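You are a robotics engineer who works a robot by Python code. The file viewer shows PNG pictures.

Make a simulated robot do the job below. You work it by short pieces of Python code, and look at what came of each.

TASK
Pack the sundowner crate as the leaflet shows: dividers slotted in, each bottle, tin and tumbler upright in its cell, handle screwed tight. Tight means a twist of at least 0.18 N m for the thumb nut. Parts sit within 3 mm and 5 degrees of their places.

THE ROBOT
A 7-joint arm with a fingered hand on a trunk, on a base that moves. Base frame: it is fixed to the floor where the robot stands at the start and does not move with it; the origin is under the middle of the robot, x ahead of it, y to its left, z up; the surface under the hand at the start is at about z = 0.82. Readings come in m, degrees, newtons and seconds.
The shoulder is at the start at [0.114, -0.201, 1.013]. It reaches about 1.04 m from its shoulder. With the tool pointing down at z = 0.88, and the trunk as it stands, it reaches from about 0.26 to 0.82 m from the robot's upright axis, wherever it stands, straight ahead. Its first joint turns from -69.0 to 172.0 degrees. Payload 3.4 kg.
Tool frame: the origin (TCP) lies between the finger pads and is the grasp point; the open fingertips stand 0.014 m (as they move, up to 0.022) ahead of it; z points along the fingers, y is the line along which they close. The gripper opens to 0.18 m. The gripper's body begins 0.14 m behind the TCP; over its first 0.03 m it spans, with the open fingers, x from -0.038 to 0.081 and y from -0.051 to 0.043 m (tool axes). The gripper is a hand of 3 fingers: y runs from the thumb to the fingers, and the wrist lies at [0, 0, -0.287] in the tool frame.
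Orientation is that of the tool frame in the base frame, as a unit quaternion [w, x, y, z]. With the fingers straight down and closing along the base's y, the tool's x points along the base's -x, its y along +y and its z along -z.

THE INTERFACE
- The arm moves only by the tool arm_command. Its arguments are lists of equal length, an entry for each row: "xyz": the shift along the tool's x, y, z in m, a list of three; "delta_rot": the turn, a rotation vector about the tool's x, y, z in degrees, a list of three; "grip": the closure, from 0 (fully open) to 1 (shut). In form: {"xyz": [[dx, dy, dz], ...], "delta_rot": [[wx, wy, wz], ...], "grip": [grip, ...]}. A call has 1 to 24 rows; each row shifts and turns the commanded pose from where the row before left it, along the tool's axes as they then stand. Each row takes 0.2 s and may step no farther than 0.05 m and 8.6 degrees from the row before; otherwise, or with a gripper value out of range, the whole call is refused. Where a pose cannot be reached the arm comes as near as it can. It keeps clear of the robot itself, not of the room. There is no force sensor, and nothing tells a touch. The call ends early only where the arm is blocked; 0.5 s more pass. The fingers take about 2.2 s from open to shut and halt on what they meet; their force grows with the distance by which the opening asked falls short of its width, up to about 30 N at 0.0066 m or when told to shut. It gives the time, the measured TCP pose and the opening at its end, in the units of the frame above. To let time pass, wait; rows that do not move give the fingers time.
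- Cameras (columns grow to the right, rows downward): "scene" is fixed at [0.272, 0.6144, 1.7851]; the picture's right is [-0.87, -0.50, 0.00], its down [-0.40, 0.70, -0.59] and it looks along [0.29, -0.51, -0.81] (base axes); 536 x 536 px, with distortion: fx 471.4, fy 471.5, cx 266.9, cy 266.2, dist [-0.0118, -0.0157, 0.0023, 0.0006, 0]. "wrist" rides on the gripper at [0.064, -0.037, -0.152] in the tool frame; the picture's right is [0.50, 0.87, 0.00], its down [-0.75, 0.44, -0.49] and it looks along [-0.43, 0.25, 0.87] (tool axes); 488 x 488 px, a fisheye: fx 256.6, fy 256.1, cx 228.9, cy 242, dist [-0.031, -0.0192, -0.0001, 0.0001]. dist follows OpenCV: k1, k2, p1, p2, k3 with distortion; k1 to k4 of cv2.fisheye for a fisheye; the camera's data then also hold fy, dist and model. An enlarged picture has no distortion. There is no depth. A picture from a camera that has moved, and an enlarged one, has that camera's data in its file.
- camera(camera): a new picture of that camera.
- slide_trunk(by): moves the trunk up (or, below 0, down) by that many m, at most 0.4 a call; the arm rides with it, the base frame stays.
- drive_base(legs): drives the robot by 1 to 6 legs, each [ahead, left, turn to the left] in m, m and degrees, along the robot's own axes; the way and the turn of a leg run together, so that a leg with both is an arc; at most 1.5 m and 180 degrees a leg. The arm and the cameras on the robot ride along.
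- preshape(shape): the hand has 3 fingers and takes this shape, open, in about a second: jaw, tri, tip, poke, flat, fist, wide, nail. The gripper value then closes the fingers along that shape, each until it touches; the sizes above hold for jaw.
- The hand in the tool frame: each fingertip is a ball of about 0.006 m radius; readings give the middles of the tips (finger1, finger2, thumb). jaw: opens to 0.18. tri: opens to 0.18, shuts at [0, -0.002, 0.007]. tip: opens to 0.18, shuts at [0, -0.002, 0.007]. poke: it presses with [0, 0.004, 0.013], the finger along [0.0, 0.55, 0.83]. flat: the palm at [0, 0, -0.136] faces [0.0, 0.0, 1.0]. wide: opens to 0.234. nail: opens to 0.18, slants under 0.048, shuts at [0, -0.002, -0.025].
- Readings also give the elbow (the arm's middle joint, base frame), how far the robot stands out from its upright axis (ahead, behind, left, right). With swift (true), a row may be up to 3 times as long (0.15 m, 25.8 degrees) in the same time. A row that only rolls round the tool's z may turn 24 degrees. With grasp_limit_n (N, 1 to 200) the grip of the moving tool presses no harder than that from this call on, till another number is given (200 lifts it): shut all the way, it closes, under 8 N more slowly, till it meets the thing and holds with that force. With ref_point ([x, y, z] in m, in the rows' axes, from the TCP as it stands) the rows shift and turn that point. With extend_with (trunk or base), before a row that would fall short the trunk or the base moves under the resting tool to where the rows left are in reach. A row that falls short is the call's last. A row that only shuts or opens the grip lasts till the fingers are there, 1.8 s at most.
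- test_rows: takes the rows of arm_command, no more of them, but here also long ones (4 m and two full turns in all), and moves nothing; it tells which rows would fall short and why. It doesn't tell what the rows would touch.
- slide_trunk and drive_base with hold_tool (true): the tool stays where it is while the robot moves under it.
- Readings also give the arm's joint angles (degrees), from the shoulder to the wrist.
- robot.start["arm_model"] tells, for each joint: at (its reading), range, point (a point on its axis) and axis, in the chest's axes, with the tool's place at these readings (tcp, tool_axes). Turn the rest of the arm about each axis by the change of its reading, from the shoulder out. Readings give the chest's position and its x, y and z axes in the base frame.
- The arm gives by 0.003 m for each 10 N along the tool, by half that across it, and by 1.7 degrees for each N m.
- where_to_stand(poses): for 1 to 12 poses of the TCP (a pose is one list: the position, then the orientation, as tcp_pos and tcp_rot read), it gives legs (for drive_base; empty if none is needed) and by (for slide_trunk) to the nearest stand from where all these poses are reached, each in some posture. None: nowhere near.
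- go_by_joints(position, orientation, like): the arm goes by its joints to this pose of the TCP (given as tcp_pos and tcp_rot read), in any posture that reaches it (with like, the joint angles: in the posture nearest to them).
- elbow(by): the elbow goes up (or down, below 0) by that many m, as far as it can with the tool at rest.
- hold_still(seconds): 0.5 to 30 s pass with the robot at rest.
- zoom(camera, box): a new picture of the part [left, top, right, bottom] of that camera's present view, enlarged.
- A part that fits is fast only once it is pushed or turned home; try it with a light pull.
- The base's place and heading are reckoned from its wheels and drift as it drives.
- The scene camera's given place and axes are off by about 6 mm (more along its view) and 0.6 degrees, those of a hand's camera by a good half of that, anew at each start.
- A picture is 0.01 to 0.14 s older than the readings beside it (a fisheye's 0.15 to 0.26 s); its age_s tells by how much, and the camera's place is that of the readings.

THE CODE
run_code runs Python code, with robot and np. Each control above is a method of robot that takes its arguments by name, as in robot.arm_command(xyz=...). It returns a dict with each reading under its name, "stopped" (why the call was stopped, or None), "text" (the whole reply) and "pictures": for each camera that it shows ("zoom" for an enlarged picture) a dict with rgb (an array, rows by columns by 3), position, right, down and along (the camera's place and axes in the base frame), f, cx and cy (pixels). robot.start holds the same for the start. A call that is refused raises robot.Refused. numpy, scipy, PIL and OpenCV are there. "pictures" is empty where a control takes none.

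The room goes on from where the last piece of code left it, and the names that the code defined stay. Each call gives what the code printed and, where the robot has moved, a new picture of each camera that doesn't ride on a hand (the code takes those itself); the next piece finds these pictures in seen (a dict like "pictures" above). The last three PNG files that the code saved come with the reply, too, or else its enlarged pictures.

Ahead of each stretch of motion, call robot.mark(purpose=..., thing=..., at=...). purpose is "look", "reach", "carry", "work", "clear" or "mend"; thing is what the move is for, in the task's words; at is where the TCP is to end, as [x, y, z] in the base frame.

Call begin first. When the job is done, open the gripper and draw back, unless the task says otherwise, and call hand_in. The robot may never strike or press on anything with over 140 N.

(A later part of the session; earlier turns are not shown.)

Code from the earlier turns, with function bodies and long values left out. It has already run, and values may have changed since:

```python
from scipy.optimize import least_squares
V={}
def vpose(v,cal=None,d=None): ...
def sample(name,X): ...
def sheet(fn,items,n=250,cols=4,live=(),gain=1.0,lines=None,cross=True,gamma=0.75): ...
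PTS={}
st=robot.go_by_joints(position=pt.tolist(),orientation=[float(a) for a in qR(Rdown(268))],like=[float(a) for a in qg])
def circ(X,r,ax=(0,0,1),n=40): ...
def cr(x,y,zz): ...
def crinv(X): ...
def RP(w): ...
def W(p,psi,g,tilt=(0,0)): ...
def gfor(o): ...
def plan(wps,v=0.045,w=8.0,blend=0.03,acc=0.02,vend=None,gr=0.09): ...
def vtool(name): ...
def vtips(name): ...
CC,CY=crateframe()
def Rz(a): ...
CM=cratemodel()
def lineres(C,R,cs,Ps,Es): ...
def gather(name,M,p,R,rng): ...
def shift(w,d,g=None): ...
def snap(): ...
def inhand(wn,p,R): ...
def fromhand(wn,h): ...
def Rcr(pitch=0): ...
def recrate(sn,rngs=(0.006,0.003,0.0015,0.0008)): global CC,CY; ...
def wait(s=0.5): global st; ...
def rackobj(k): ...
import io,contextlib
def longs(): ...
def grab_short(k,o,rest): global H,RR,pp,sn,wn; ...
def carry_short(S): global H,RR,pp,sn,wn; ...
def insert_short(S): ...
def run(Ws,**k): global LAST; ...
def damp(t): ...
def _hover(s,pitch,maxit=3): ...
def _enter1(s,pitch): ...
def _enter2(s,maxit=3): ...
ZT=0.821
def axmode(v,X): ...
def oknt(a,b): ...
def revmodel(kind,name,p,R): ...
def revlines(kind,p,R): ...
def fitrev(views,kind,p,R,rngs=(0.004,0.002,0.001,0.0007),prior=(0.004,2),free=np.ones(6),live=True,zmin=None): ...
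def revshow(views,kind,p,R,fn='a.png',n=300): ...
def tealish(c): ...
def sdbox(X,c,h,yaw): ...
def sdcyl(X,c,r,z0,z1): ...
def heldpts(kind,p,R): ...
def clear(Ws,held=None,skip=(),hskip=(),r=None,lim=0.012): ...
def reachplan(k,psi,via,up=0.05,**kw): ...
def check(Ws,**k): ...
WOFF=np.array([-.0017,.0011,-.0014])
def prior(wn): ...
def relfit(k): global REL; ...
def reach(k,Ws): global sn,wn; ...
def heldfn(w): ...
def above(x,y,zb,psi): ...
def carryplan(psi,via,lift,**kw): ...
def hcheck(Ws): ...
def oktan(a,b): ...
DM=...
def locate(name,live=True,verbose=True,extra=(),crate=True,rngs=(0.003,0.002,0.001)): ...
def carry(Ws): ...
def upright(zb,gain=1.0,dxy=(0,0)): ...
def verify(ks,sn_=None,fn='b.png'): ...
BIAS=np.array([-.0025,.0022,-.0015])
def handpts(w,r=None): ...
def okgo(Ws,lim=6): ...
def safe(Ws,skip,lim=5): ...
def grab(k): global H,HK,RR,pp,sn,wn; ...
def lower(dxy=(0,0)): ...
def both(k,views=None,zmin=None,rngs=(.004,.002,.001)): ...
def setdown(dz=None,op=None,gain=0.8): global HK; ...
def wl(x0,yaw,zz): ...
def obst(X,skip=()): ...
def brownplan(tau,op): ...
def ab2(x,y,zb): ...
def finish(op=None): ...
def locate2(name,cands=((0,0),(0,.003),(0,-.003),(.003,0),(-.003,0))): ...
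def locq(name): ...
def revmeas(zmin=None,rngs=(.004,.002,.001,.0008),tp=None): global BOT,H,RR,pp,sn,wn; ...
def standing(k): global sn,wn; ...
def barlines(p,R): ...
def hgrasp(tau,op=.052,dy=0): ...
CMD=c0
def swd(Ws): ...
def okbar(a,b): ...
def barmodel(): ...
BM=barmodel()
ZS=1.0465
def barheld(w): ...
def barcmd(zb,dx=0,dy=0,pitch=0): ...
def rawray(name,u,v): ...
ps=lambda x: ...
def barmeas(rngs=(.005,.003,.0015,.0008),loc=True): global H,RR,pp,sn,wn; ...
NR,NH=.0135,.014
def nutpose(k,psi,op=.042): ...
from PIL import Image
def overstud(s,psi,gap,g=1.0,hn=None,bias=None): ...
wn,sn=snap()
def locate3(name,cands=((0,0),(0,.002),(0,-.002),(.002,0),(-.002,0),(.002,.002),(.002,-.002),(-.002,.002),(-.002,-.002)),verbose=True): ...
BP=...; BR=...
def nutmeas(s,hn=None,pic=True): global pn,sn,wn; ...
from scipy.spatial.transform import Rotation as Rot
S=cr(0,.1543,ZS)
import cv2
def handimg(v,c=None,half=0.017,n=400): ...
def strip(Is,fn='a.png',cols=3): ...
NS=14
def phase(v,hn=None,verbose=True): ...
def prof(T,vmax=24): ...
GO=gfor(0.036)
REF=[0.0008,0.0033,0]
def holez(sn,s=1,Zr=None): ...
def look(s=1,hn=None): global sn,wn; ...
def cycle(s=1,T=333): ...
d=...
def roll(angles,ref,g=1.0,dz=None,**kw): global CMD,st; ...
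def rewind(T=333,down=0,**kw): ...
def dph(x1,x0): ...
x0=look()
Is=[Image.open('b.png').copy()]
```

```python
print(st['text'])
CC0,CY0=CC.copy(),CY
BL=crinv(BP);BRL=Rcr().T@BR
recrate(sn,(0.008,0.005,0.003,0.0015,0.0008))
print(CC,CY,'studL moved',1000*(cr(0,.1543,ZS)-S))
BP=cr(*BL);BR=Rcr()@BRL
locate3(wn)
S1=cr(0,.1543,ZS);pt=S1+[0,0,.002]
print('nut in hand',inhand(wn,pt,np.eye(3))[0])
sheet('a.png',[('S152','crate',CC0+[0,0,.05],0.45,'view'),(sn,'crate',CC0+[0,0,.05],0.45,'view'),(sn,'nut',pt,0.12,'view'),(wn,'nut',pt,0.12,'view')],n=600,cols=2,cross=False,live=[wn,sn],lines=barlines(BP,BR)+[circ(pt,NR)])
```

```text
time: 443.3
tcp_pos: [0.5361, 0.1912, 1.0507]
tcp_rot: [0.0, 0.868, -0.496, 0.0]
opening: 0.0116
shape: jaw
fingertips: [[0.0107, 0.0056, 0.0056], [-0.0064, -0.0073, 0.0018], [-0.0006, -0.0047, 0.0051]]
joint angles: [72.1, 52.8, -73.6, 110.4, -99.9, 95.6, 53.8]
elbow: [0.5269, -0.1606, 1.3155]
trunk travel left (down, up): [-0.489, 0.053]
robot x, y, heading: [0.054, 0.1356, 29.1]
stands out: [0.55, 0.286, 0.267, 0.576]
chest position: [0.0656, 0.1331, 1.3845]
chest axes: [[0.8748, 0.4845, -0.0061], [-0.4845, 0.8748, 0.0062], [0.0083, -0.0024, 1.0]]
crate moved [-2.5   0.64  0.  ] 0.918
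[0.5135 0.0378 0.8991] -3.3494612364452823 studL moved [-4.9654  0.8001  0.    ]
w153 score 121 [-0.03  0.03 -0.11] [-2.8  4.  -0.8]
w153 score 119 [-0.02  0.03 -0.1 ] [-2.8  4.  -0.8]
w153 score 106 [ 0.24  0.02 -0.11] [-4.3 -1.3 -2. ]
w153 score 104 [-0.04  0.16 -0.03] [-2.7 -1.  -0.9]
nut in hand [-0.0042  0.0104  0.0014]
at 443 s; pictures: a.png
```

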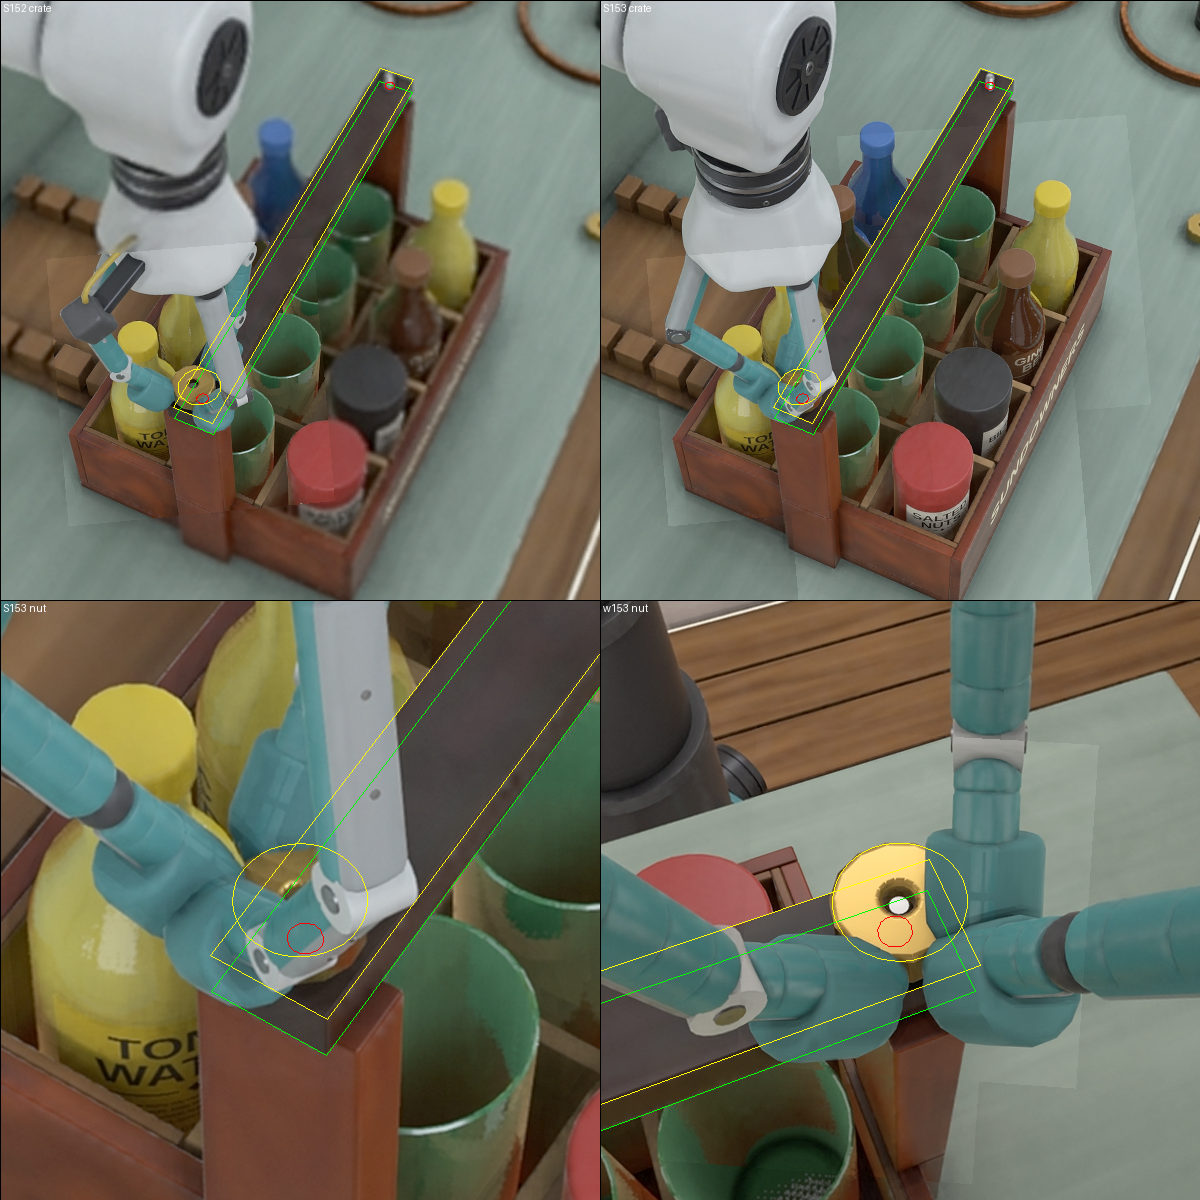

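```python
robot.mark(purpose='mend',thing='left thumb nut',at=list(map(float,cr(0,.1543,1.051))))
GO2=gfor(0.044)
c=CMD[:3]+RP(CMD)@np.array(REF);d=cr(0,.1543,ZS)-S;d[2]=0
# new centre: stud moved by d; also put the nut nearer to the tool axis (1 mm toward the fingers)
w=CMD.copy();w[:3]=c+d-RP(w)@np.array([0,0.001,0]);w[6]=GO2
w0=CMD.copy();w0[6]=GO2;w1=(w0+w)/2
run([w0,w1,w])
wait();wn,sn=snap()
recrate(sn,(0.003,0.0015,0.0008));BP=cr(*BL);BR=Rcr()@BRL
locate3(wn,verbose=2)
pt=cr(0,.1543,ZS+.002);hn=inhand(wn,pt,np.eye(3))[0];print('nut in hand',hn,st['fingertips'])
sheet('a.png',[(sn,'nut',pt,0.07,'view'),(wn,'nut',pt,0.07,'view')],n=500,cols=2,cross=False,live=[wn,sn],lines=barlines(BP,BR)+[circ(pt,NR)])
x,I=phase(wn,hn);I.save('b.png')
```

```text
t 445.7 rows 3 tcp [0.5239, 0.1895, 1.0509] err [-1.9  0.3 -1.2] [0.01 0.26 0.18] open 0.0451 q [71.8, 53.0, -73.6, 111.5, -99.6, 95.6, 54.3]
crate moved [ 0.03 -0.14  0.  ] -0.062
w154 score 123 [ 0.08 -0.04  0.06] [-1.7  2.5 -0.8]
w154 score 123 [ 0.08 -0.04  0.06] [-1.7  2.5 -0.8]
nut in hand [0.0004 0.0006 0.0019] [[0.0239, 0.0144, 0.0074], [-0.0234, 0.0135, 0.0065], [-0.0002, -0.0286, 0.0066]]
w154 centre [0.21 0.23] r 14.01 phase 5.8 score 7.27
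at 446 s; pictures: scene, a.png, b.png
```

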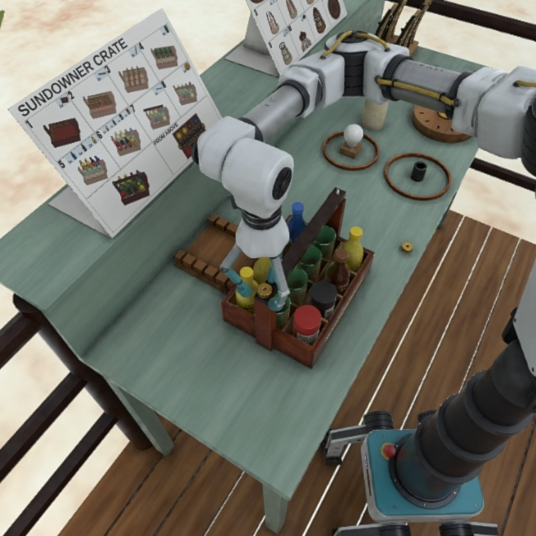

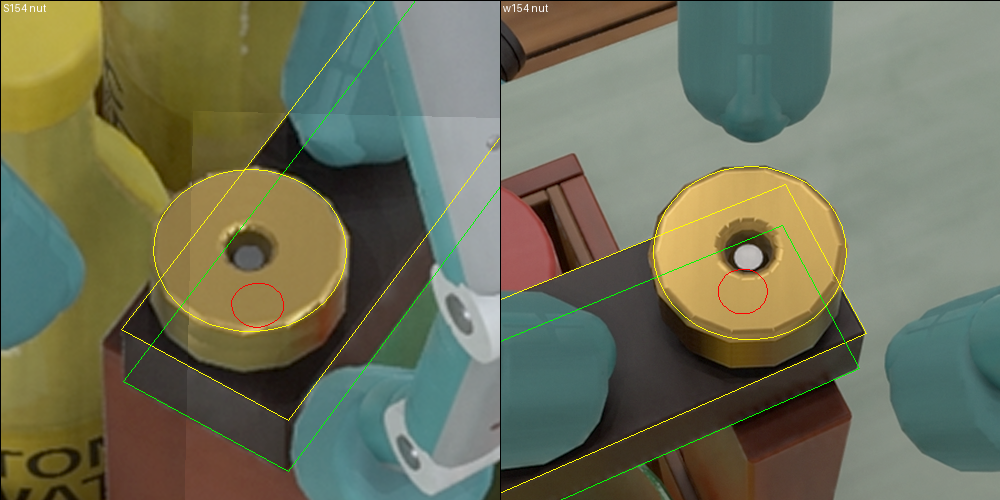

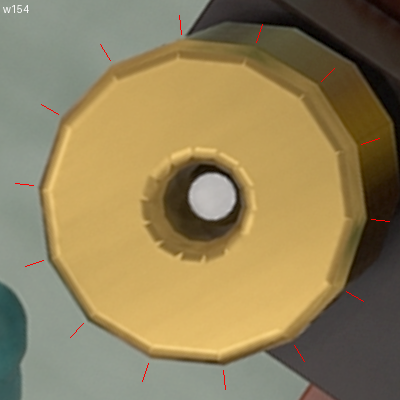

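```python
def nutstate(s=1,tag=''):
    """locate the hand against the crate, then the nut's facet phase in the crate's frame"""
    global wn,sn,BP,BR
    wait();wn,sn=snap()
    c0,y0=CC.copy(),CY
    with contextlib.redirect_stdout(io.StringIO()):
        recrate(sn,(0.003,0.0015,0.0008));BP=cr(*BL);BR=Rcr()@BRL
        locate3(wn,verbose=False)
    pt=cr(0,s*.1543,ZNUT);hn=inhand(wn,pt,np.eye(3))[0]
    sheet('b.png',[(sn,'nut',pt,0.06,'view'),(wn,'nut',pt,0.06,'view')],n=400,cols=2,cross=False,live=[wn,sn])
    x,I=phase(wn,hn,verbose=False);B=Image.open('b.png');strip([I,B.crop((0,0,400,400)),B.crop((400,0,800,400))],'b.png')
    R=vtool(wn)[1];psi=np.degrees(np.arctan2(-R[1,0],-R[0,0]))
    cw=(x[3]-(psi-CY))%(360/NS)
    print(tag,wn,'crate',(1000*(CC-c0))[:2].round(1),round(CY-y0,2),'nut in hand',(1000*hn+[x[0],x[1],0]).round(1),'phase',x[3].round(1),'hand lag',round((psi-CMD[3]+180)%360-180,2),'nut clockwise angle mod 25.7:',round(cw,1),'J7',st['joint angles'][6],'tips',(1000*np.array(st['fingertips'])).round(1).tolist())
    return Image.open('b.png').copy()
ZNUT=1.0485
Is=[nutstate(1,'open')]
robot.mark(purpose='work',thing='left thumb nut',at=list(map(float,cr(0,.1543,1.0505))))
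REF=[0.0005,0.001,0]
roll([0],None,g=1.0,grasp_limit_n=22)
Is.append(nutstate(1,'gripped'))
roll([3,4,3],REF)
Is.append(nutstate(1,'10 deg'))
strip(Is,'b.png',cols=1)
```

```text
open w155 crate [-0.  0.] 0.01 nut in hand [1.3 0.9 1.8] phase 5.0 hand lag 0.09 nut clockwise angle mod 25.7: 9.0 J7 54.4 tips [[23.9, 14.4, 7.4], [-23.4, 13.5, 6.5], [-0.2, -28.6, 6.6]]
t 448.5 stopped None tcp [0.5246, 0.1899, 1.0512] err [-1.2  0.7 -0.9] rot [0.01 0.26 0.18] open 0.0245 q [71.8, 52.9, -73.7, 111.5, -99.6, 95.6, 54.3]
gripped w156 crate [-0. -0.] 0.01 nut in hand [1.9 1.9 1.2] phase 5.2 hand lag 0.24 nut clockwise angle mod 25.7: 9.2 J7 54.2 tips [[16.7, 9.2, 6.1], [-13.1, 8.0, 5.8], [-0.3, -15.5, 6.5]]
t 450.2 stopped None tcp [0.525, 0.1896, 1.0513] err [-1.   0.6 -0.8] rot [0.26 0.38 0.19] open 0.0247 q [72.2, 53.3, -74.2, 111.5, -99.2, 95.0, 64.1]
10 deg w157 crate [ 0. -0.] -0.0 nut in hand [1.3 1.6 1. ] phase 20.8 hand lag 0.25 nut clockwise angle mod 25.7: 9.0 J7 64.1 tips [[16.0, 6.7, 5.8], [-13.1, 9.2, 7.7], [-0.3, -15.5, 6.5]]
at 451 s; pictures: scene, b.png
```

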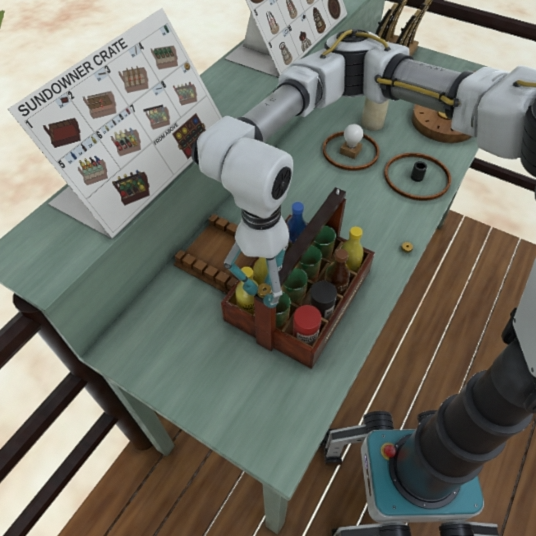

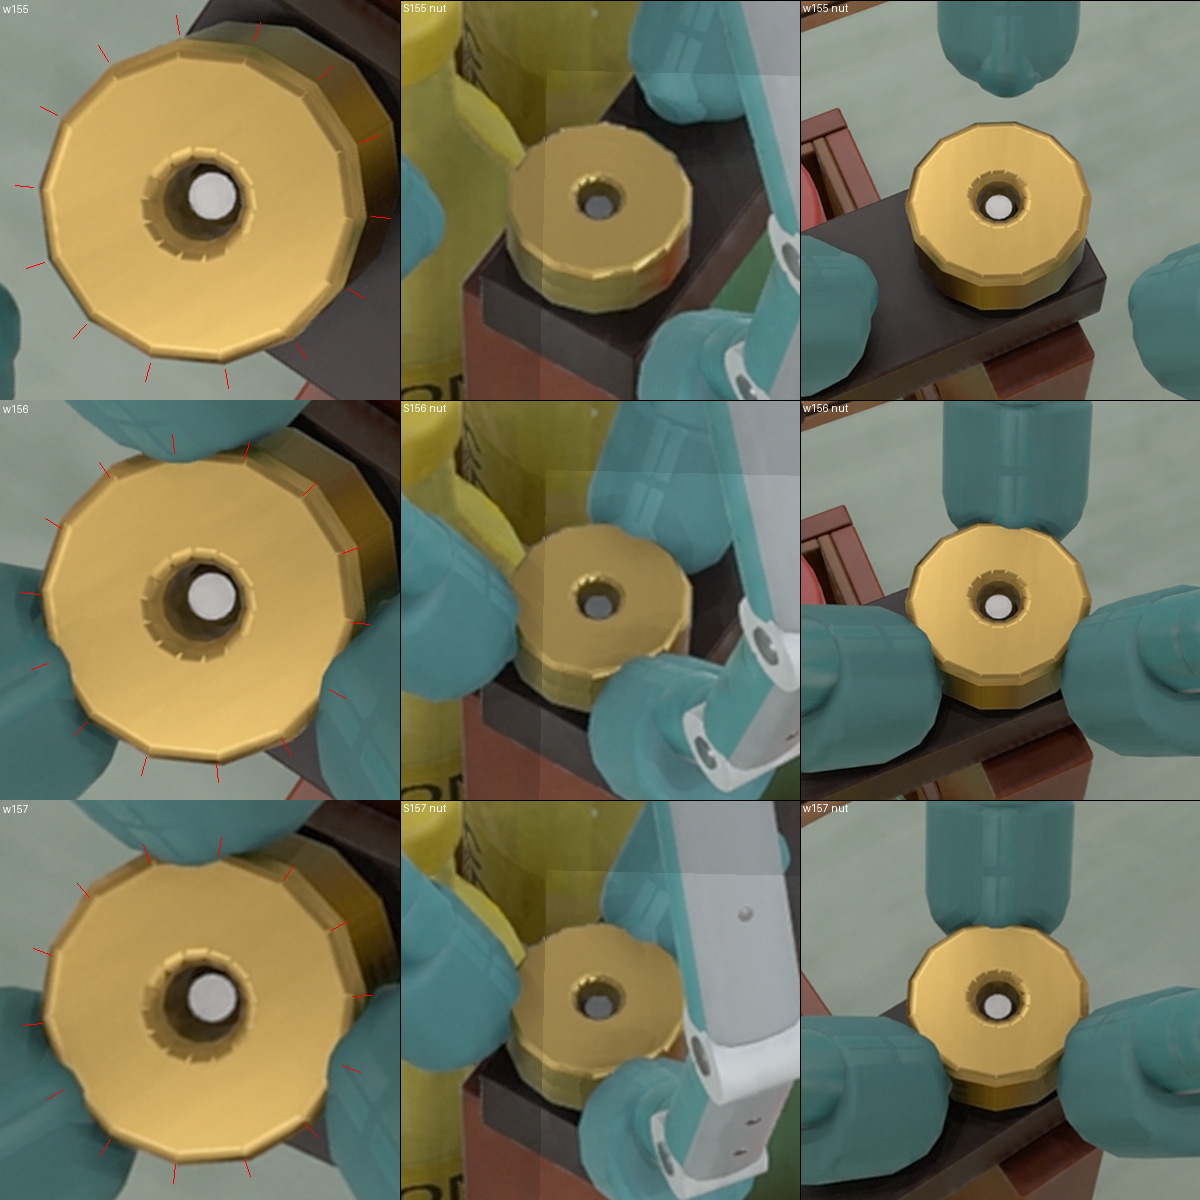

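```python
roll([3,4,3],REF)
Is=[nutstate(1,'20 deg')]
strip(Is,'b.png',cols=1)
```

```text
t 451.8 stopped None tcp [0.5255, 0.1901, 1.0513] err [-0.6  1.2 -0.8] rot [0.22 0.27 0.52] open 0.024 q [71.8, 53.0, -73.6, 111.6, -99.6, 95.5, 74.1]
20 deg w158 crate [0. 0.] -0.01 nut in hand [1.  1.8 1.3] phase 18.6 hand lag 0.46 nut clockwise angle mod 25.7: 16.6 J7 74.1 tips [[15.3, 7.1, 6.0], [-13.3, 9.1, 6.5], [0.0, -15.3, 5.9]]
at 452 s; pictures: scene, b.png
```

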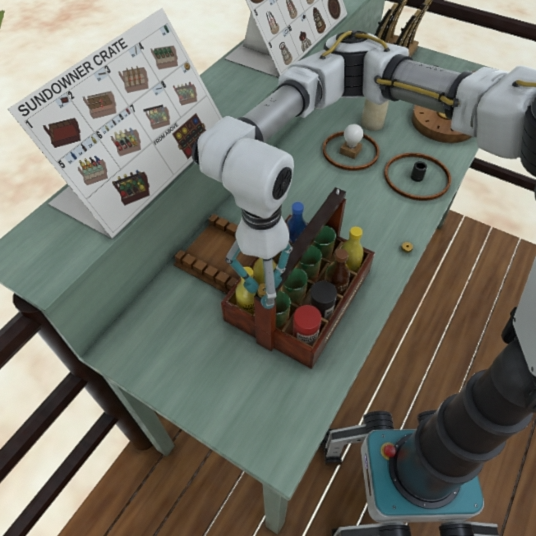

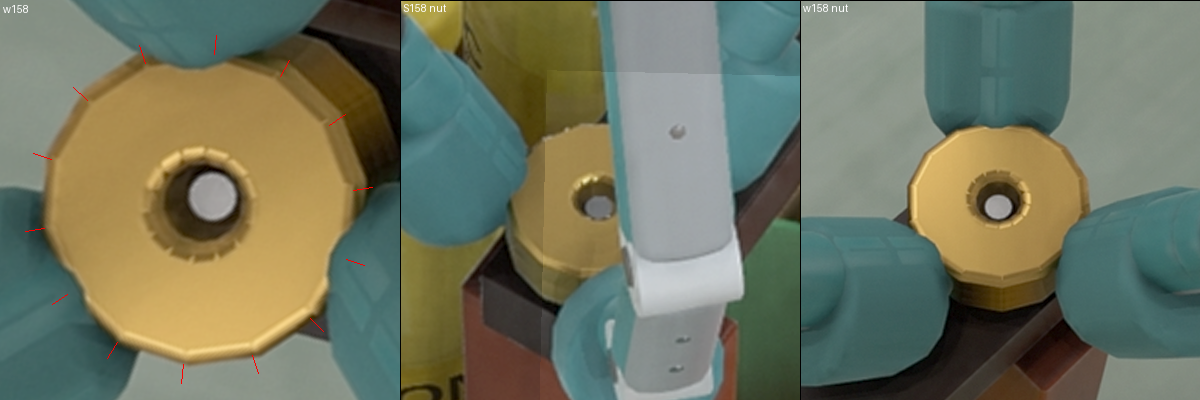

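```python
def nutstate(s=1,tag=''):
    global wn,sn,BP,BR,NST
    wait();wn,sn=snap()
    c0,y0=CC.copy(),CY
    with contextlib.redirect_stdout(io.StringIO()):
        recrate(sn,(0.003,0.0015,0.0008));BP=cr(*BL);BR=Rcr()@BRL
        locate3(wn,verbose=False)
    pt=cr(0,s*.1543,ZNUT);hn=inhand(wn,pt,np.eye(3))[0]
    sheet('b.png',[(sn,'nut',pt,0.06,'view'),(wn,'nut',pt,0.06,'view')],n=400,cols=2,cross=False,live=[wn,sn])
    x,I=phase(wn,hn,verbose=False);B=Image.open('b.png');strip([I,B.crop((0,0,400,400)),B.crop((400,0,800,400))],'b.png')
    R=vtool(wn)[1];psi=np.degrees(np.arctan2(-R[1,0],-R[0,0]))
    cw=(x[3]-(psi-CY))%(360/NS);lag=(psi-CMD[3]+180)%360-180
    NST=dict(cw=cw,lag=lag,hn=1000*hn+[x[0],x[1],0],crate=1000*np.linalg.norm(CC-c0),ph=x[3])
    print(tag,wn,'crate',(1000*(CC-c0))[:2].round(1),round(CY-y0,2),'nut in hand',NST['hn'].round(1),'phase',x[3].round(1),'hand lag',round(lag,2),'nut cw:',round(cw,1),'J7',st['joint angles'][6],'tips',(1000*np.array(st['fingertips'])).round(1).tolist())
    return Image.open('b.png').copy()
NST=dict(cw=16.6)
def twist(s,n,step=10):
    Is=[]
    for i in range(n):
        c0=NST['cw'];roll([step*.3,step*.4,step*.3],REF);Is.append(nutstate(s));d=(NST['cw']-c0+5)%(360/NS)-5;print('   nut turned',round(d,1))
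        if d<0.4*step or NST['crate']>0.6 or np.hypot(*(NST['hn'][:2]-1000*np.array(REF[:2])))>2.5:break
    strip(Is[-3:],'b.png',cols=1)
twist(1,3)
```

```text
t 453.5 stopped None tcp [0.5248, 0.1898, 1.0513] err [-1.4  1.1 -0.8] rot [-0.08 -0.08  0.62] open 0.0242 q [71.4, 52.9, -73.1, 111.8, -100.1, 96.0, 84.0]
 w159 crate [-0.1  0. ] 0.02 nut in hand [0.4 1.7 1.3] phase 20.8 hand lag 0.74 nut cw: 2.8 J7 83.8 tips [[15.0, 8.2, 5.9], [-13.3, 9.1, 6.5], [0.0, -15.3, 5.9]]
   nut turned 11.9
t 454.9 stopped None tcp [0.5248, 0.1894, 1.0513] err [-1.5  0.9 -0.8] rot [0.11 0.4  0.81] open 0.0242 q [70.8, 53.0, -72.3, 111.5, -99.8, 96.1, 93.5]
 w160 crate [0. 0.] 0.02 nut in hand [0.6 1.  1.5] phase 20.8 hand lag 0.68 nut cw: 12.8 J7 93.5 tips [[15.0, 8.2, 5.9], [-13.3, 9.1, 6.5], [0.0, -15.3, 5.9]]
   nut turned 10.1
t 456.4 stopped None tcp [0.5246, 0.1884, 1.0525] err [-1.7  0.   0.4] rot [0.05 0.32 1.02] open 0.0242 q [70.4, 52.9, -71.8, 111.5, -100.1, 96.5, 103.3]
 w161 crate [-0. -0.] -0.02 nut in hand [0.5 1.2 1.4] phase 19.9 hand lag 0.85 nut cw: 21.8 J7 103.3 tips [[15.0, 8.2, 5.9], [-13.3, 9.1, 6.5], [0.0, -15.3, 5.9]]
   nut turned 9.0
at 457 s; pictures: scene, b.png
```

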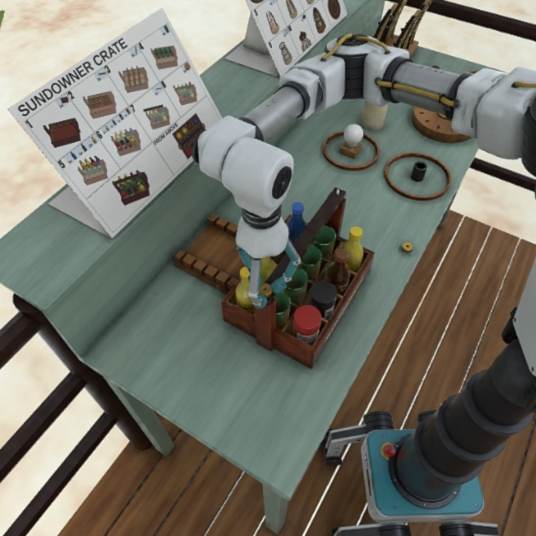

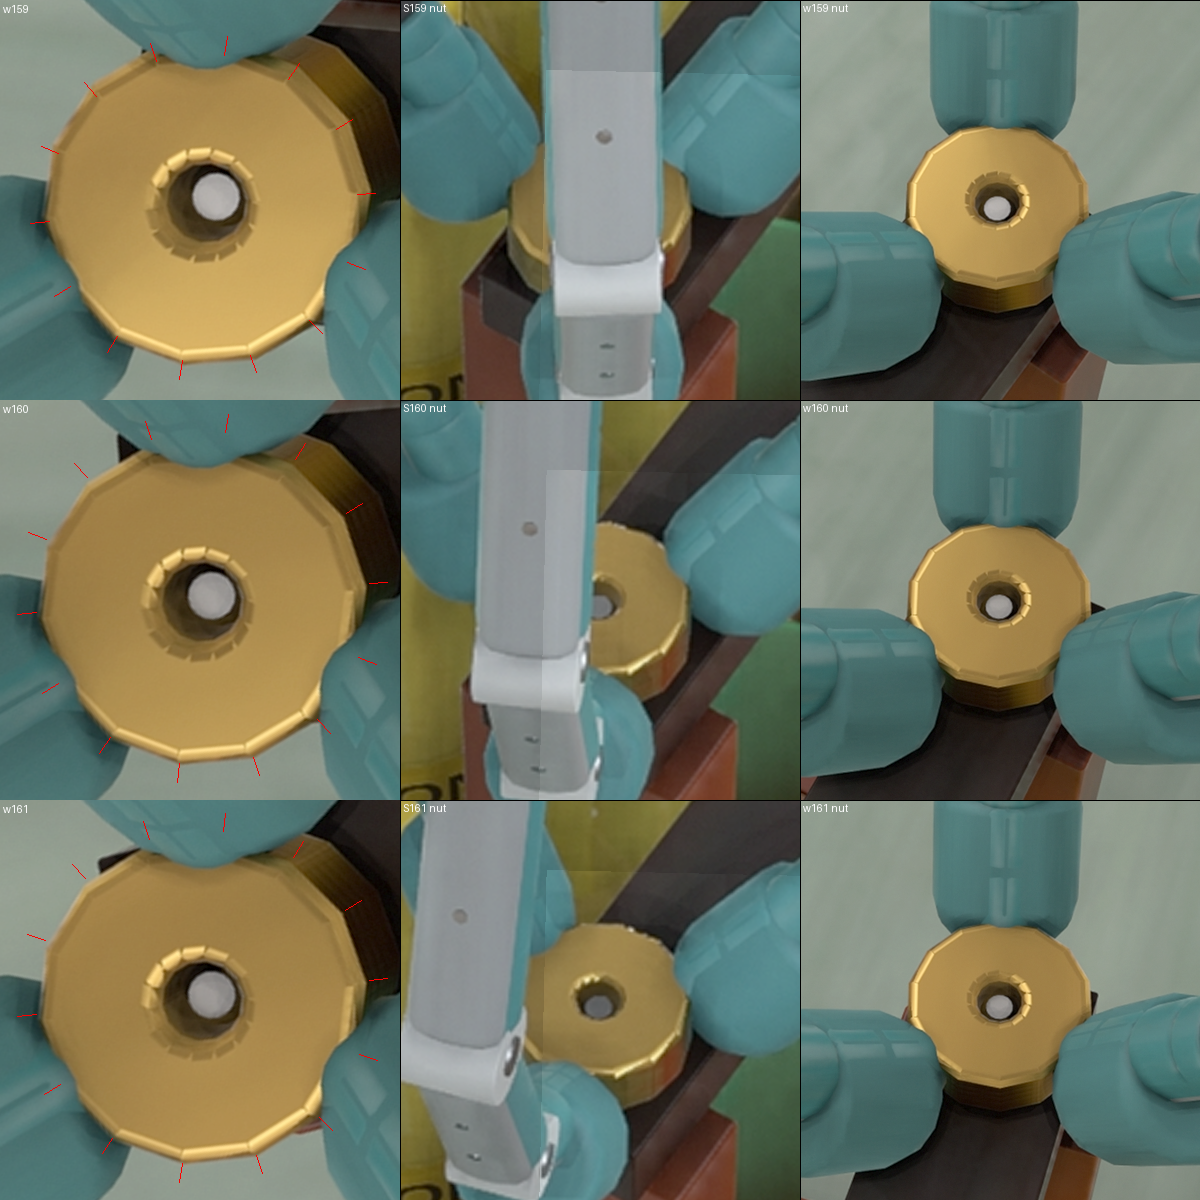

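```python
def freeyaw(name):
    v=V[name];d=v['d'].copy();objs=[(CM,CC,Rz(CY)),(DM,CC,Rcr()),(BM,BP,BR)]
    for rng in (0.0015,0.001,0.0008):
        G=[]
        for M,p,R in objs:
            cs,Ps,Es=gather(name,M,p,R,rng);G.append((cs,p+Ps@R.T,Es@R.T))
        cs,Ps,Es=[np.concatenate(a) for a in zip(*G)]
        def f(d):
            w=v['R']@d[:3];return np.r_[lineres(*vpose(v,None,d),cs,Ps,Es)/0.0004,w/np.radians([0.15,0.15,1.0]),(d[3:]-v['R'].T@WOFF)/0.003]
        v['d']=least_squares(f,v['d'],loss='soft_l1',x_scale=0.001).x
    R=vtool(name)[1];v['d']=d;return np.degrees(np.arctan2(-R[1,0],-R[0,0]))
for n_,c in zip(['w155','w156','w157','w158','w159','w160','w161'],[121,121,111,101,91,81,71]):print(n_,round(freeyaw(n_)-c,2))
print(CMD)
robot.mark(purpose='clear',thing='left thumb nut',at=list(map(float,cr(0,.1543,1.09))))
roll([0],None,g=GO2)
I=nutstate(1,'open');print(round(freeyaw(wn)-CMD[3],2))
```

```text
w155 0.17
w156 0.33
w157 0.24
w158 0.5
w159 0.76
w160 0.67
w161 0.83
[ 0.5263  0.1884  1.0521 71.      0.      0.      1.    ]
t 458.2 stopped None tcp [0.5253, 0.1899, 1.0514] err [-1.   1.5 -0.7] rot [-0.2   0.28  0.36] open 0.0432 q [70.4, 52.9, -71.7, 111.4, -100.1, 96.7, 103.8]
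open w162 crate [ 0. -0.] -0.01 nut in hand [1.  1.8 2. ] phase 17.9 hand lag 0.26 nut cw: 20.4 J7 103.8 tips [[24.9, 14.5, 7.7], [-24.0, 13.4, 7.7], [0.2, -27.7, 6.6]]
0.26
at 459 s; pictures: scene, b.png
```

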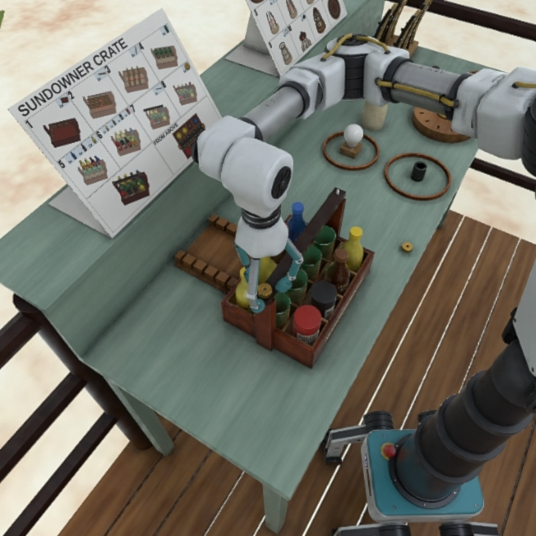

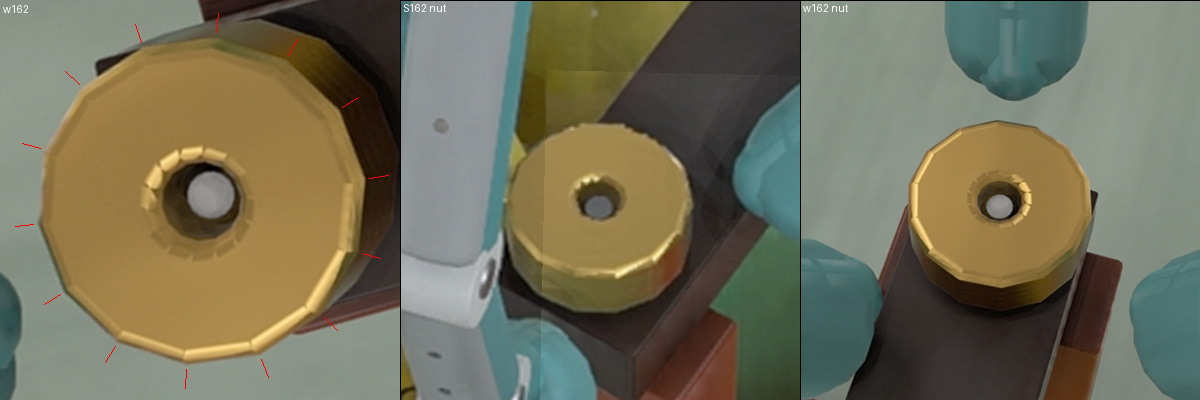

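```python
sheet('a.png',[(sn,'nutR',PTS['nutR'],0.06,'top'),(sn,'nutR',PTS['nutR'],0.35,'top')],n=450,cols=2,live=[sn],lines=[circ(PTS['nutR'],NR),circ(PTS['nutR'],.0035)],cross=False)
for psi in (170,200,230,260):
    wN=nutpose('nutR',psi,.044);wN[2]+=0.002
    w1=shift(CMD,[0,0,0.045])
    w2=W(np.array([0.45,-0.16,1.10]),71+(psi-71)*.75,GO2)
    w3=shift(wN,[0.03,-0.005,0.17]);w3[3]=psi-8
    w4=shift(wN,[0,0,0.06])
    Ws=plan([w1,w2,w3,w4,wN],blend=0.05)
    print(psi,len(Ws),swd(Ws),clear(Ws,None,['nutR']));check(Ws[:24])
print(CC,CY)
```

```text
170 19 0.2856 {'hand-table': 2.9, 'hand-handle': 7.9}
rows 19 {'hand-table': 2.9, 'hand-handle': 7.9} every row is in reach
200 22 0.2856 {'hand-table': 2.9, 'hand-handle': 7.9}
rows 22 {'hand-table': 2.9, 'hand-handle': 7.9} every row is in reach
230 25 0.2852 {'hand-table': 2.9, 'hand-handle': 8.0}
rows 24 {'hand-handle': 8.0} every row is in reach
260 29 0.285 {'hand-table': 2.9, 'hand-handle': 8.0}
rows 24 {'hand-handle': 8.0} every row is in reach
[0.5136 0.0377 0.8991] -3.3988245467541187
at 459 s; pictures: scene, a.png
```

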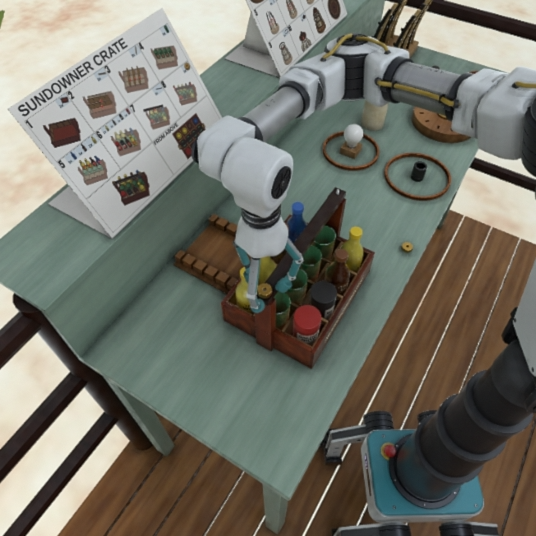

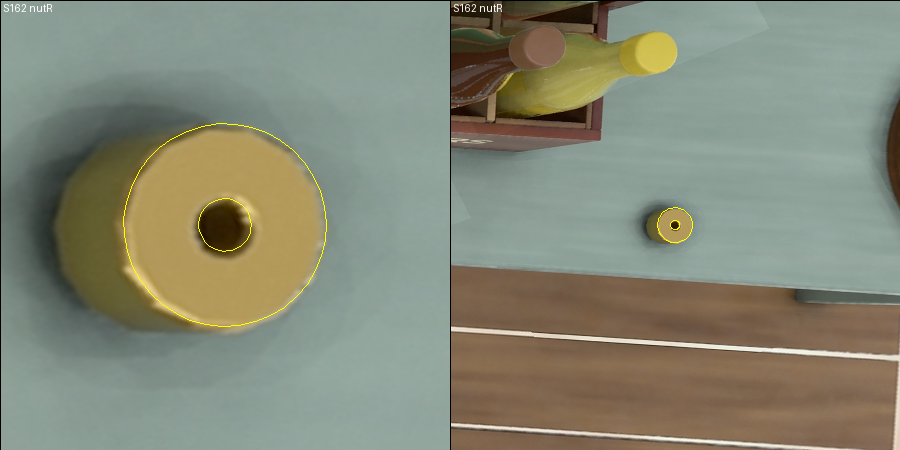

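```python
psi=200
wN=nutpose('nutR',psi,.044);wN[2]+=0.0025
w1=shift(CMD,[0,0,0.052])
w2=W(np.array([0.44,-0.15,1.10]),71+(psi-71)*.72,GO2)
w3=shift(wN,[0.015,-0.005,0.17]);w3[3]=psi-10
w4=shift(wN,[0,0,0.06])
Ws=plan([w1,w2,w3,w4,wN],blend=0.04)
print(np.round(Ws[:,:4],3)[:6],len(Ws),swd(Ws),clear(Ws,None,['nutR']))
lat=np.linalg.norm(Ws[:,:2]-CMD[:2],axis=1);print([(round(1000*l),round(1000*(w[2]-CMD[2]))) for l,w in zip(lat[:5],Ws[:5])])
assert len(Ws)<=24 and all(l<0.004 or w[2]>CMD[2]+0.025 for l,w in zip(lat[:6],Ws[:6]))
robot.mark(purpose='reach',thing='right thumb nut',at=list(map(float,wN[:3]+BIAS)))
run(Ws)
wait();wn,sn=snap();prior(wn)
print(vtool(wn)[0],vtips(wn),st['text'])
sheet('a.png',[(wn,'nutR',PTS['nutR'],0.07,'top'),(sn,'nutR',PTS['nutR'],0.07,'top')],n=450,cols=2,live=[wn,sn],lines=[circ(PTS['nutR'],NR),circ(PTS['nutR'],0.0035)],cross=False)
```

```text
[[  0.526   0.188   1.065  71.   ]
 [  0.525   0.182   1.095  72.706]
 [  0.518   0.154   1.104  80.419]
 [  0.51    0.126   1.103  88.169]
 [  0.503   0.098   1.103  95.919]
 [  0.496   0.069   1.103 103.669]] 22 0.2731 {'hand-table': 3.4, 'hand-handle': 7.9}
[(0, 13), (6, 43), (35, 51), (65, 51), (94, 51)]
t 464.1 rows 22 tcp [0.3275, -0.2188, 0.8417] err [-4.   1.3  2.5] [ 0.13 -0.09  0.17] open 0.0434 q [77.3, 119.6, -132.2, 126.1, -123.2, 44.8, -63.0]
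[ 0.3265 -0.2171  0.8404] [[ 0.3549 -0.2221  0.8327]
 [ 0.3088 -0.2394  0.8329]
 [ 0.3172 -0.191   0.8338]] time: 464.6
tcp_pos: [0.3284, -0.2188, 0.8424]
tcp_rot: [-0.001, 0.984, 0.175, 0.001]
opening: 0.0434
shape: jaw
fingertips: [[0.0249, 0.0145, 0.0077], [-0.0244, 0.0148, 0.0074], [0.0002, -0.0277, 0.0066]]
joint angles: [77.3, 119.5, -132.1, 126.0, -123.1, 44.8, -63.0]
elbow: [0.1911, -0.4109, 1.3966]
trunk travel left (down, up): [-0.489, 0.053]
robot x, y, heading: [0.0539, 0.1356, 29.1]
stands out: [0.263, 0.287, 0.267, 0.63]
chest position: [0.0592, 0.1311, 1.3814]
chest axes: [[0.8748, 0.4845, -0.0014], [-0.4845, 0.8748, 0.006], [0.0041, -0.0045, 1.0]]
at 465 s; pictures: scene, a.png
```

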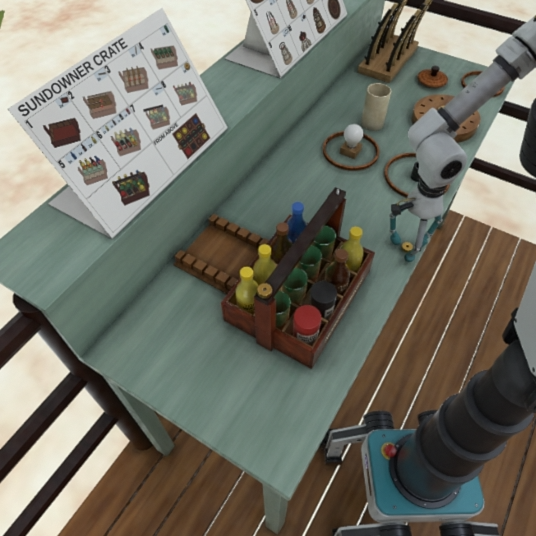

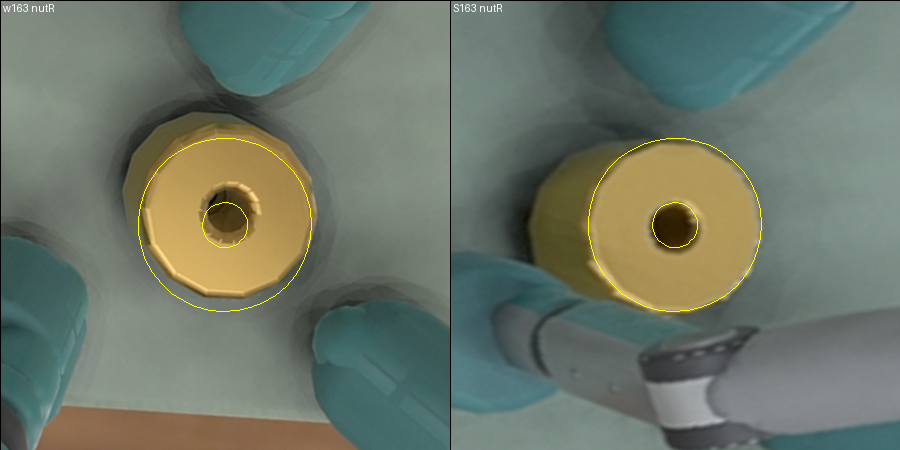

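```python
hn=inhand(wn,np.array([0.3309,-0.2188,ZT+NH]),np.eye(3))[0];print(hn)
x,I=phase(wn,hn);I.save('b.png')
x5,I5=phase('w135',np.array([0.0006,0.0022,0.0023]))
strip([I,I5],'b.png')
T_=vtips(wn)
sheet('a.png',[(sn,'nutR',PTS['nutR'],0.10,'view'),('S162','nutL',cr(0,.1543,ZNUT),0.10,'view')],n=600,cols=2,live=[sn],lines=[circ(t,.005) for t in np.r_[T_,vtips('w162')]],cross=False)
```

```text
[0.0035 0.0031 0.0054]
w163 centre [0.61 0.12] r 13.41 phase 11.3 score 5.8
w135 centre [ 0.8  -0.47] r 13.57 phase 22.8 score 3.19
at 465 s; pictures: b.png, a.png
```

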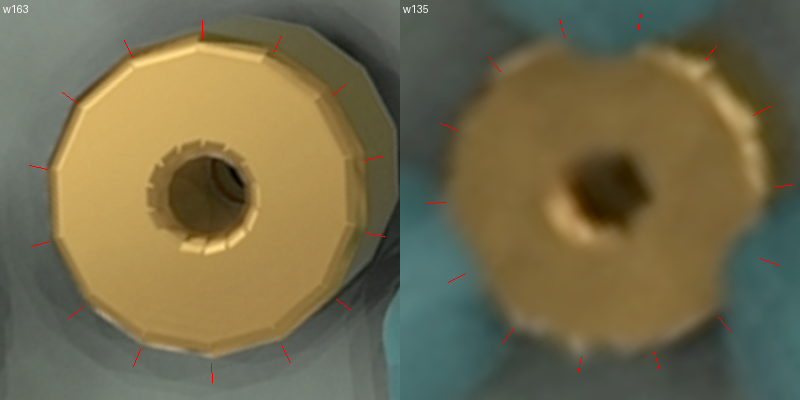

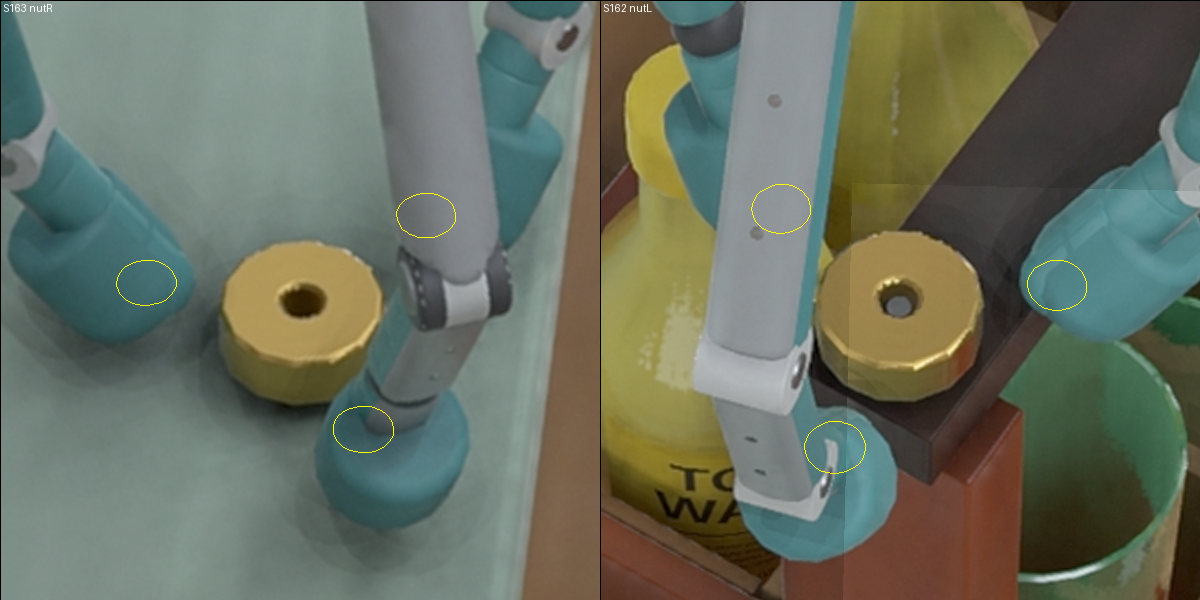

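```python
w=shift(CMD,[0.0036,-0.0003,-0.0033],g=gfor(0.036));w2=w.copy();w2[6]=gfor(0.034);w3=w.copy();w3[6]=1.0
run([w,w2,w3],grasp_limit_n=12)
wait();wn,sn=snap();prior(wn)
print(vtool(wn)[0],st['fingertips'],st['opening'])
hn=np.array([0.0005,0.0022,vtool(wn)[0][2]-ZT-NH])
sheet('a.png',[(wn,'nutR',PTS['nutR'],0.07,'view'),(sn,'nutR',PTS['nutR'],0.07,'view')],n=400,cols=2,live=[wn,sn],cross=False)
x,I=phase(wn,hn);print(hn)
A=Image.open('a.png');strip([I,A.crop((0,0,400,400)),A.crop((400,0,800,400))],'a.png')
```

```text
t 466.5 rows 3 tcp [0.3329, -0.2196, 0.8368] err [-2.2  0.8  0.9] [ 0.13 -0.09  0.17] open 0.0275 q [79.6, 117.2, -135.3, 123.8, -124.0, 43.8, -61.8]
[ 0.3317 -0.2183  0.8355] [[0.0143, 0.009, 0.0053], [-0.0137, 0.0087, 0.0063], [-0.0006, -0.018, 0.0063]] 0.0271
w164 centre [ 0.08 -3.19] r 13.39 phase 10.8 score 5.88
[0.0005 0.0022 0.0005]
at 467 s; pictures: scene, a.png
```

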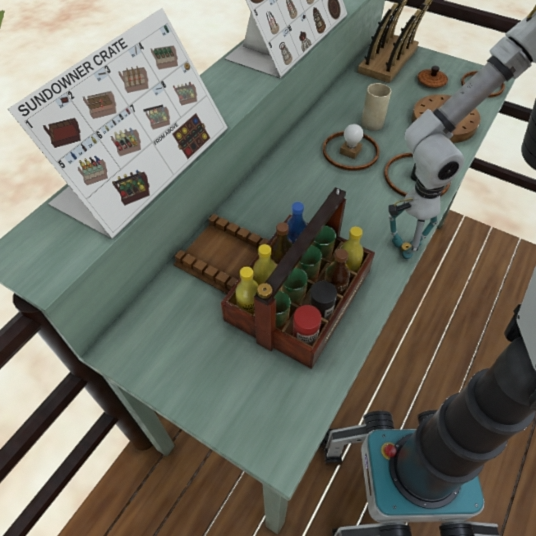

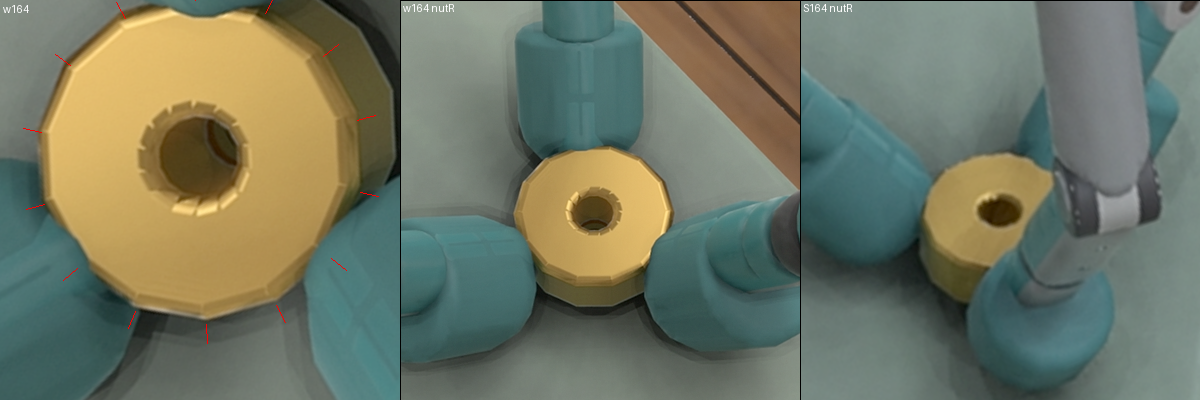

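```python
HN=np.array([0.0003,-0.0011,0.0005])
wH=overstud(-1,300,0.032,bias=np.array([-0.001,0.001,-0.0015]));print(wH)
w1=shift(CMD,[0.003,0,0.07]);w1[3]=215
w2=W(np.array([0.41,-0.205,1.05]),255,1.0)
w3=wH.copy();w3[:3]+=[-0.04,-0.04,0.006];w3[3]=284
Ws=plan([w1,w2,w3,wH],blend=0.05)
print(len(Ws),swd(Ws));check(Ws);print(clear(Ws,None,['nutR'],lim=0.03))
print(np.round(Ws[:,:4],3))
Image.new('RGB',(8,8)).save('t.png')
```

```text
[  0.5065  -0.117    1.0945 300.       0.       0.       1.    ]
15 0.2978
rows 15 {'hand-table': 2.7} every row is in reach
{'hand-table': 2.7}
[[  0.336  -0.22    0.846 202.264]
 [  0.337  -0.22    0.872 207.764]
 [  0.342  -0.219   0.905 215.405]
 [  0.353  -0.217   0.935 223.094]
 [  0.366  -0.214   0.963 230.783]
 [  0.38   -0.211   0.99  238.472]
 [  0.394  -0.208   1.018 246.161]
 [  0.408  -0.202   1.041 253.85 ]
 [  0.423  -0.193   1.06  261.539]
 [  0.438  -0.181   1.075 269.228]
 [  0.453  -0.168   1.087 276.917]
 [  0.469  -0.154   1.095 284.606]
 [  0.487  -0.136   1.097 292.249]
 [  0.501  -0.123   1.095 297.742]
 [  0.507  -0.117   1.094 300.   ]]
at 467 s; pictures: scene, t.png
```

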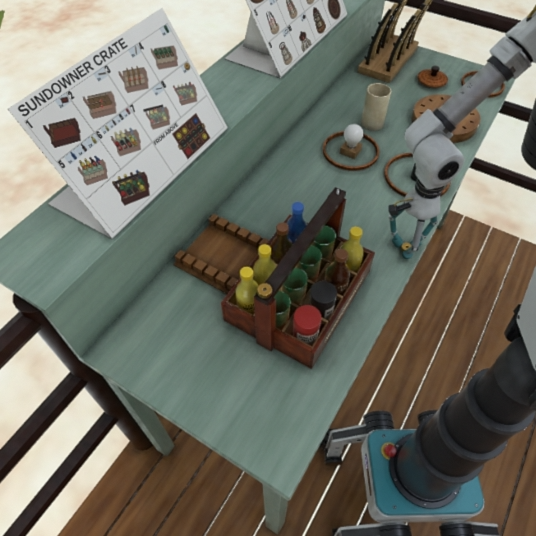

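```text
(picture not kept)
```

```python
robot.mark(purpose='carry',thing='right thumb nut',at=list(map(float,cr(0,-.1543,1.054))))
run(Ws)
wait();wn,sn=snap()
recrate(sn,(0.003,0.0015,0.0008));BP=cr(*BL);BR=Rcr()@BRL;locate3(wn)
pn,_=fromhand(wn,(HN,np.eye(3)));S=cr(0,-.1543,ZS)
print('nut bottom rel',1000*(pn-[0,0,NH]-S),vtool(wn))
L=[circ(pn,NR),circ(pn,.0035),circ(S,.0023),circ(S-[0,0,.012],.003)]
sheet('a.png',[(wn,'stud',S+[0,0,.015],0.07,'view'),(wn,'stud',S,0.03,'top'),(sn,'stud',S+[0,0,.02],0.07,'view'),(sn,'stud',S,0.03,'top')],n=450,cols=2,live=[wn,sn],lines=L,cross=False)
```

```text
t 470.6 rows 15 tcp [0.5036, -0.1162, 1.0968] err [-2.9  0.8  2.3] [ 0.31  0.08 -0.  ] open 0.0271 q [61.7, 108.1, -66.8, 125.2, -85.4, 81.7, -162.5]
crate moved [0.01 0.05 0.  ] 0.03
w165 score 136 [ 0.01  0.01 -0.09] [-0.6  0.2 -0.6]
w165 score 136 [ 0.01  0.01 -0.09] [-0.6  0.3 -0.6]
w165 score 134 [ 0.03  0.   -0.09] [-0.5  0.2 -0.7]
w165 score 134 [ 0.03  0.   -0.09] [-0.6  0.2 -0.7]
nut bottom rel [-1.239   1.3765 33.0357] (array([ 0.5044, -0.1146,  1.094 ]), array([[-0.4991,  0.8665, -0.0033],
       [ 0.8665,  0.4991,  0.0067],
       [ 0.0074,  0.0005, -1.    ]]))
at 471 s; pictures: scene, a.png
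```

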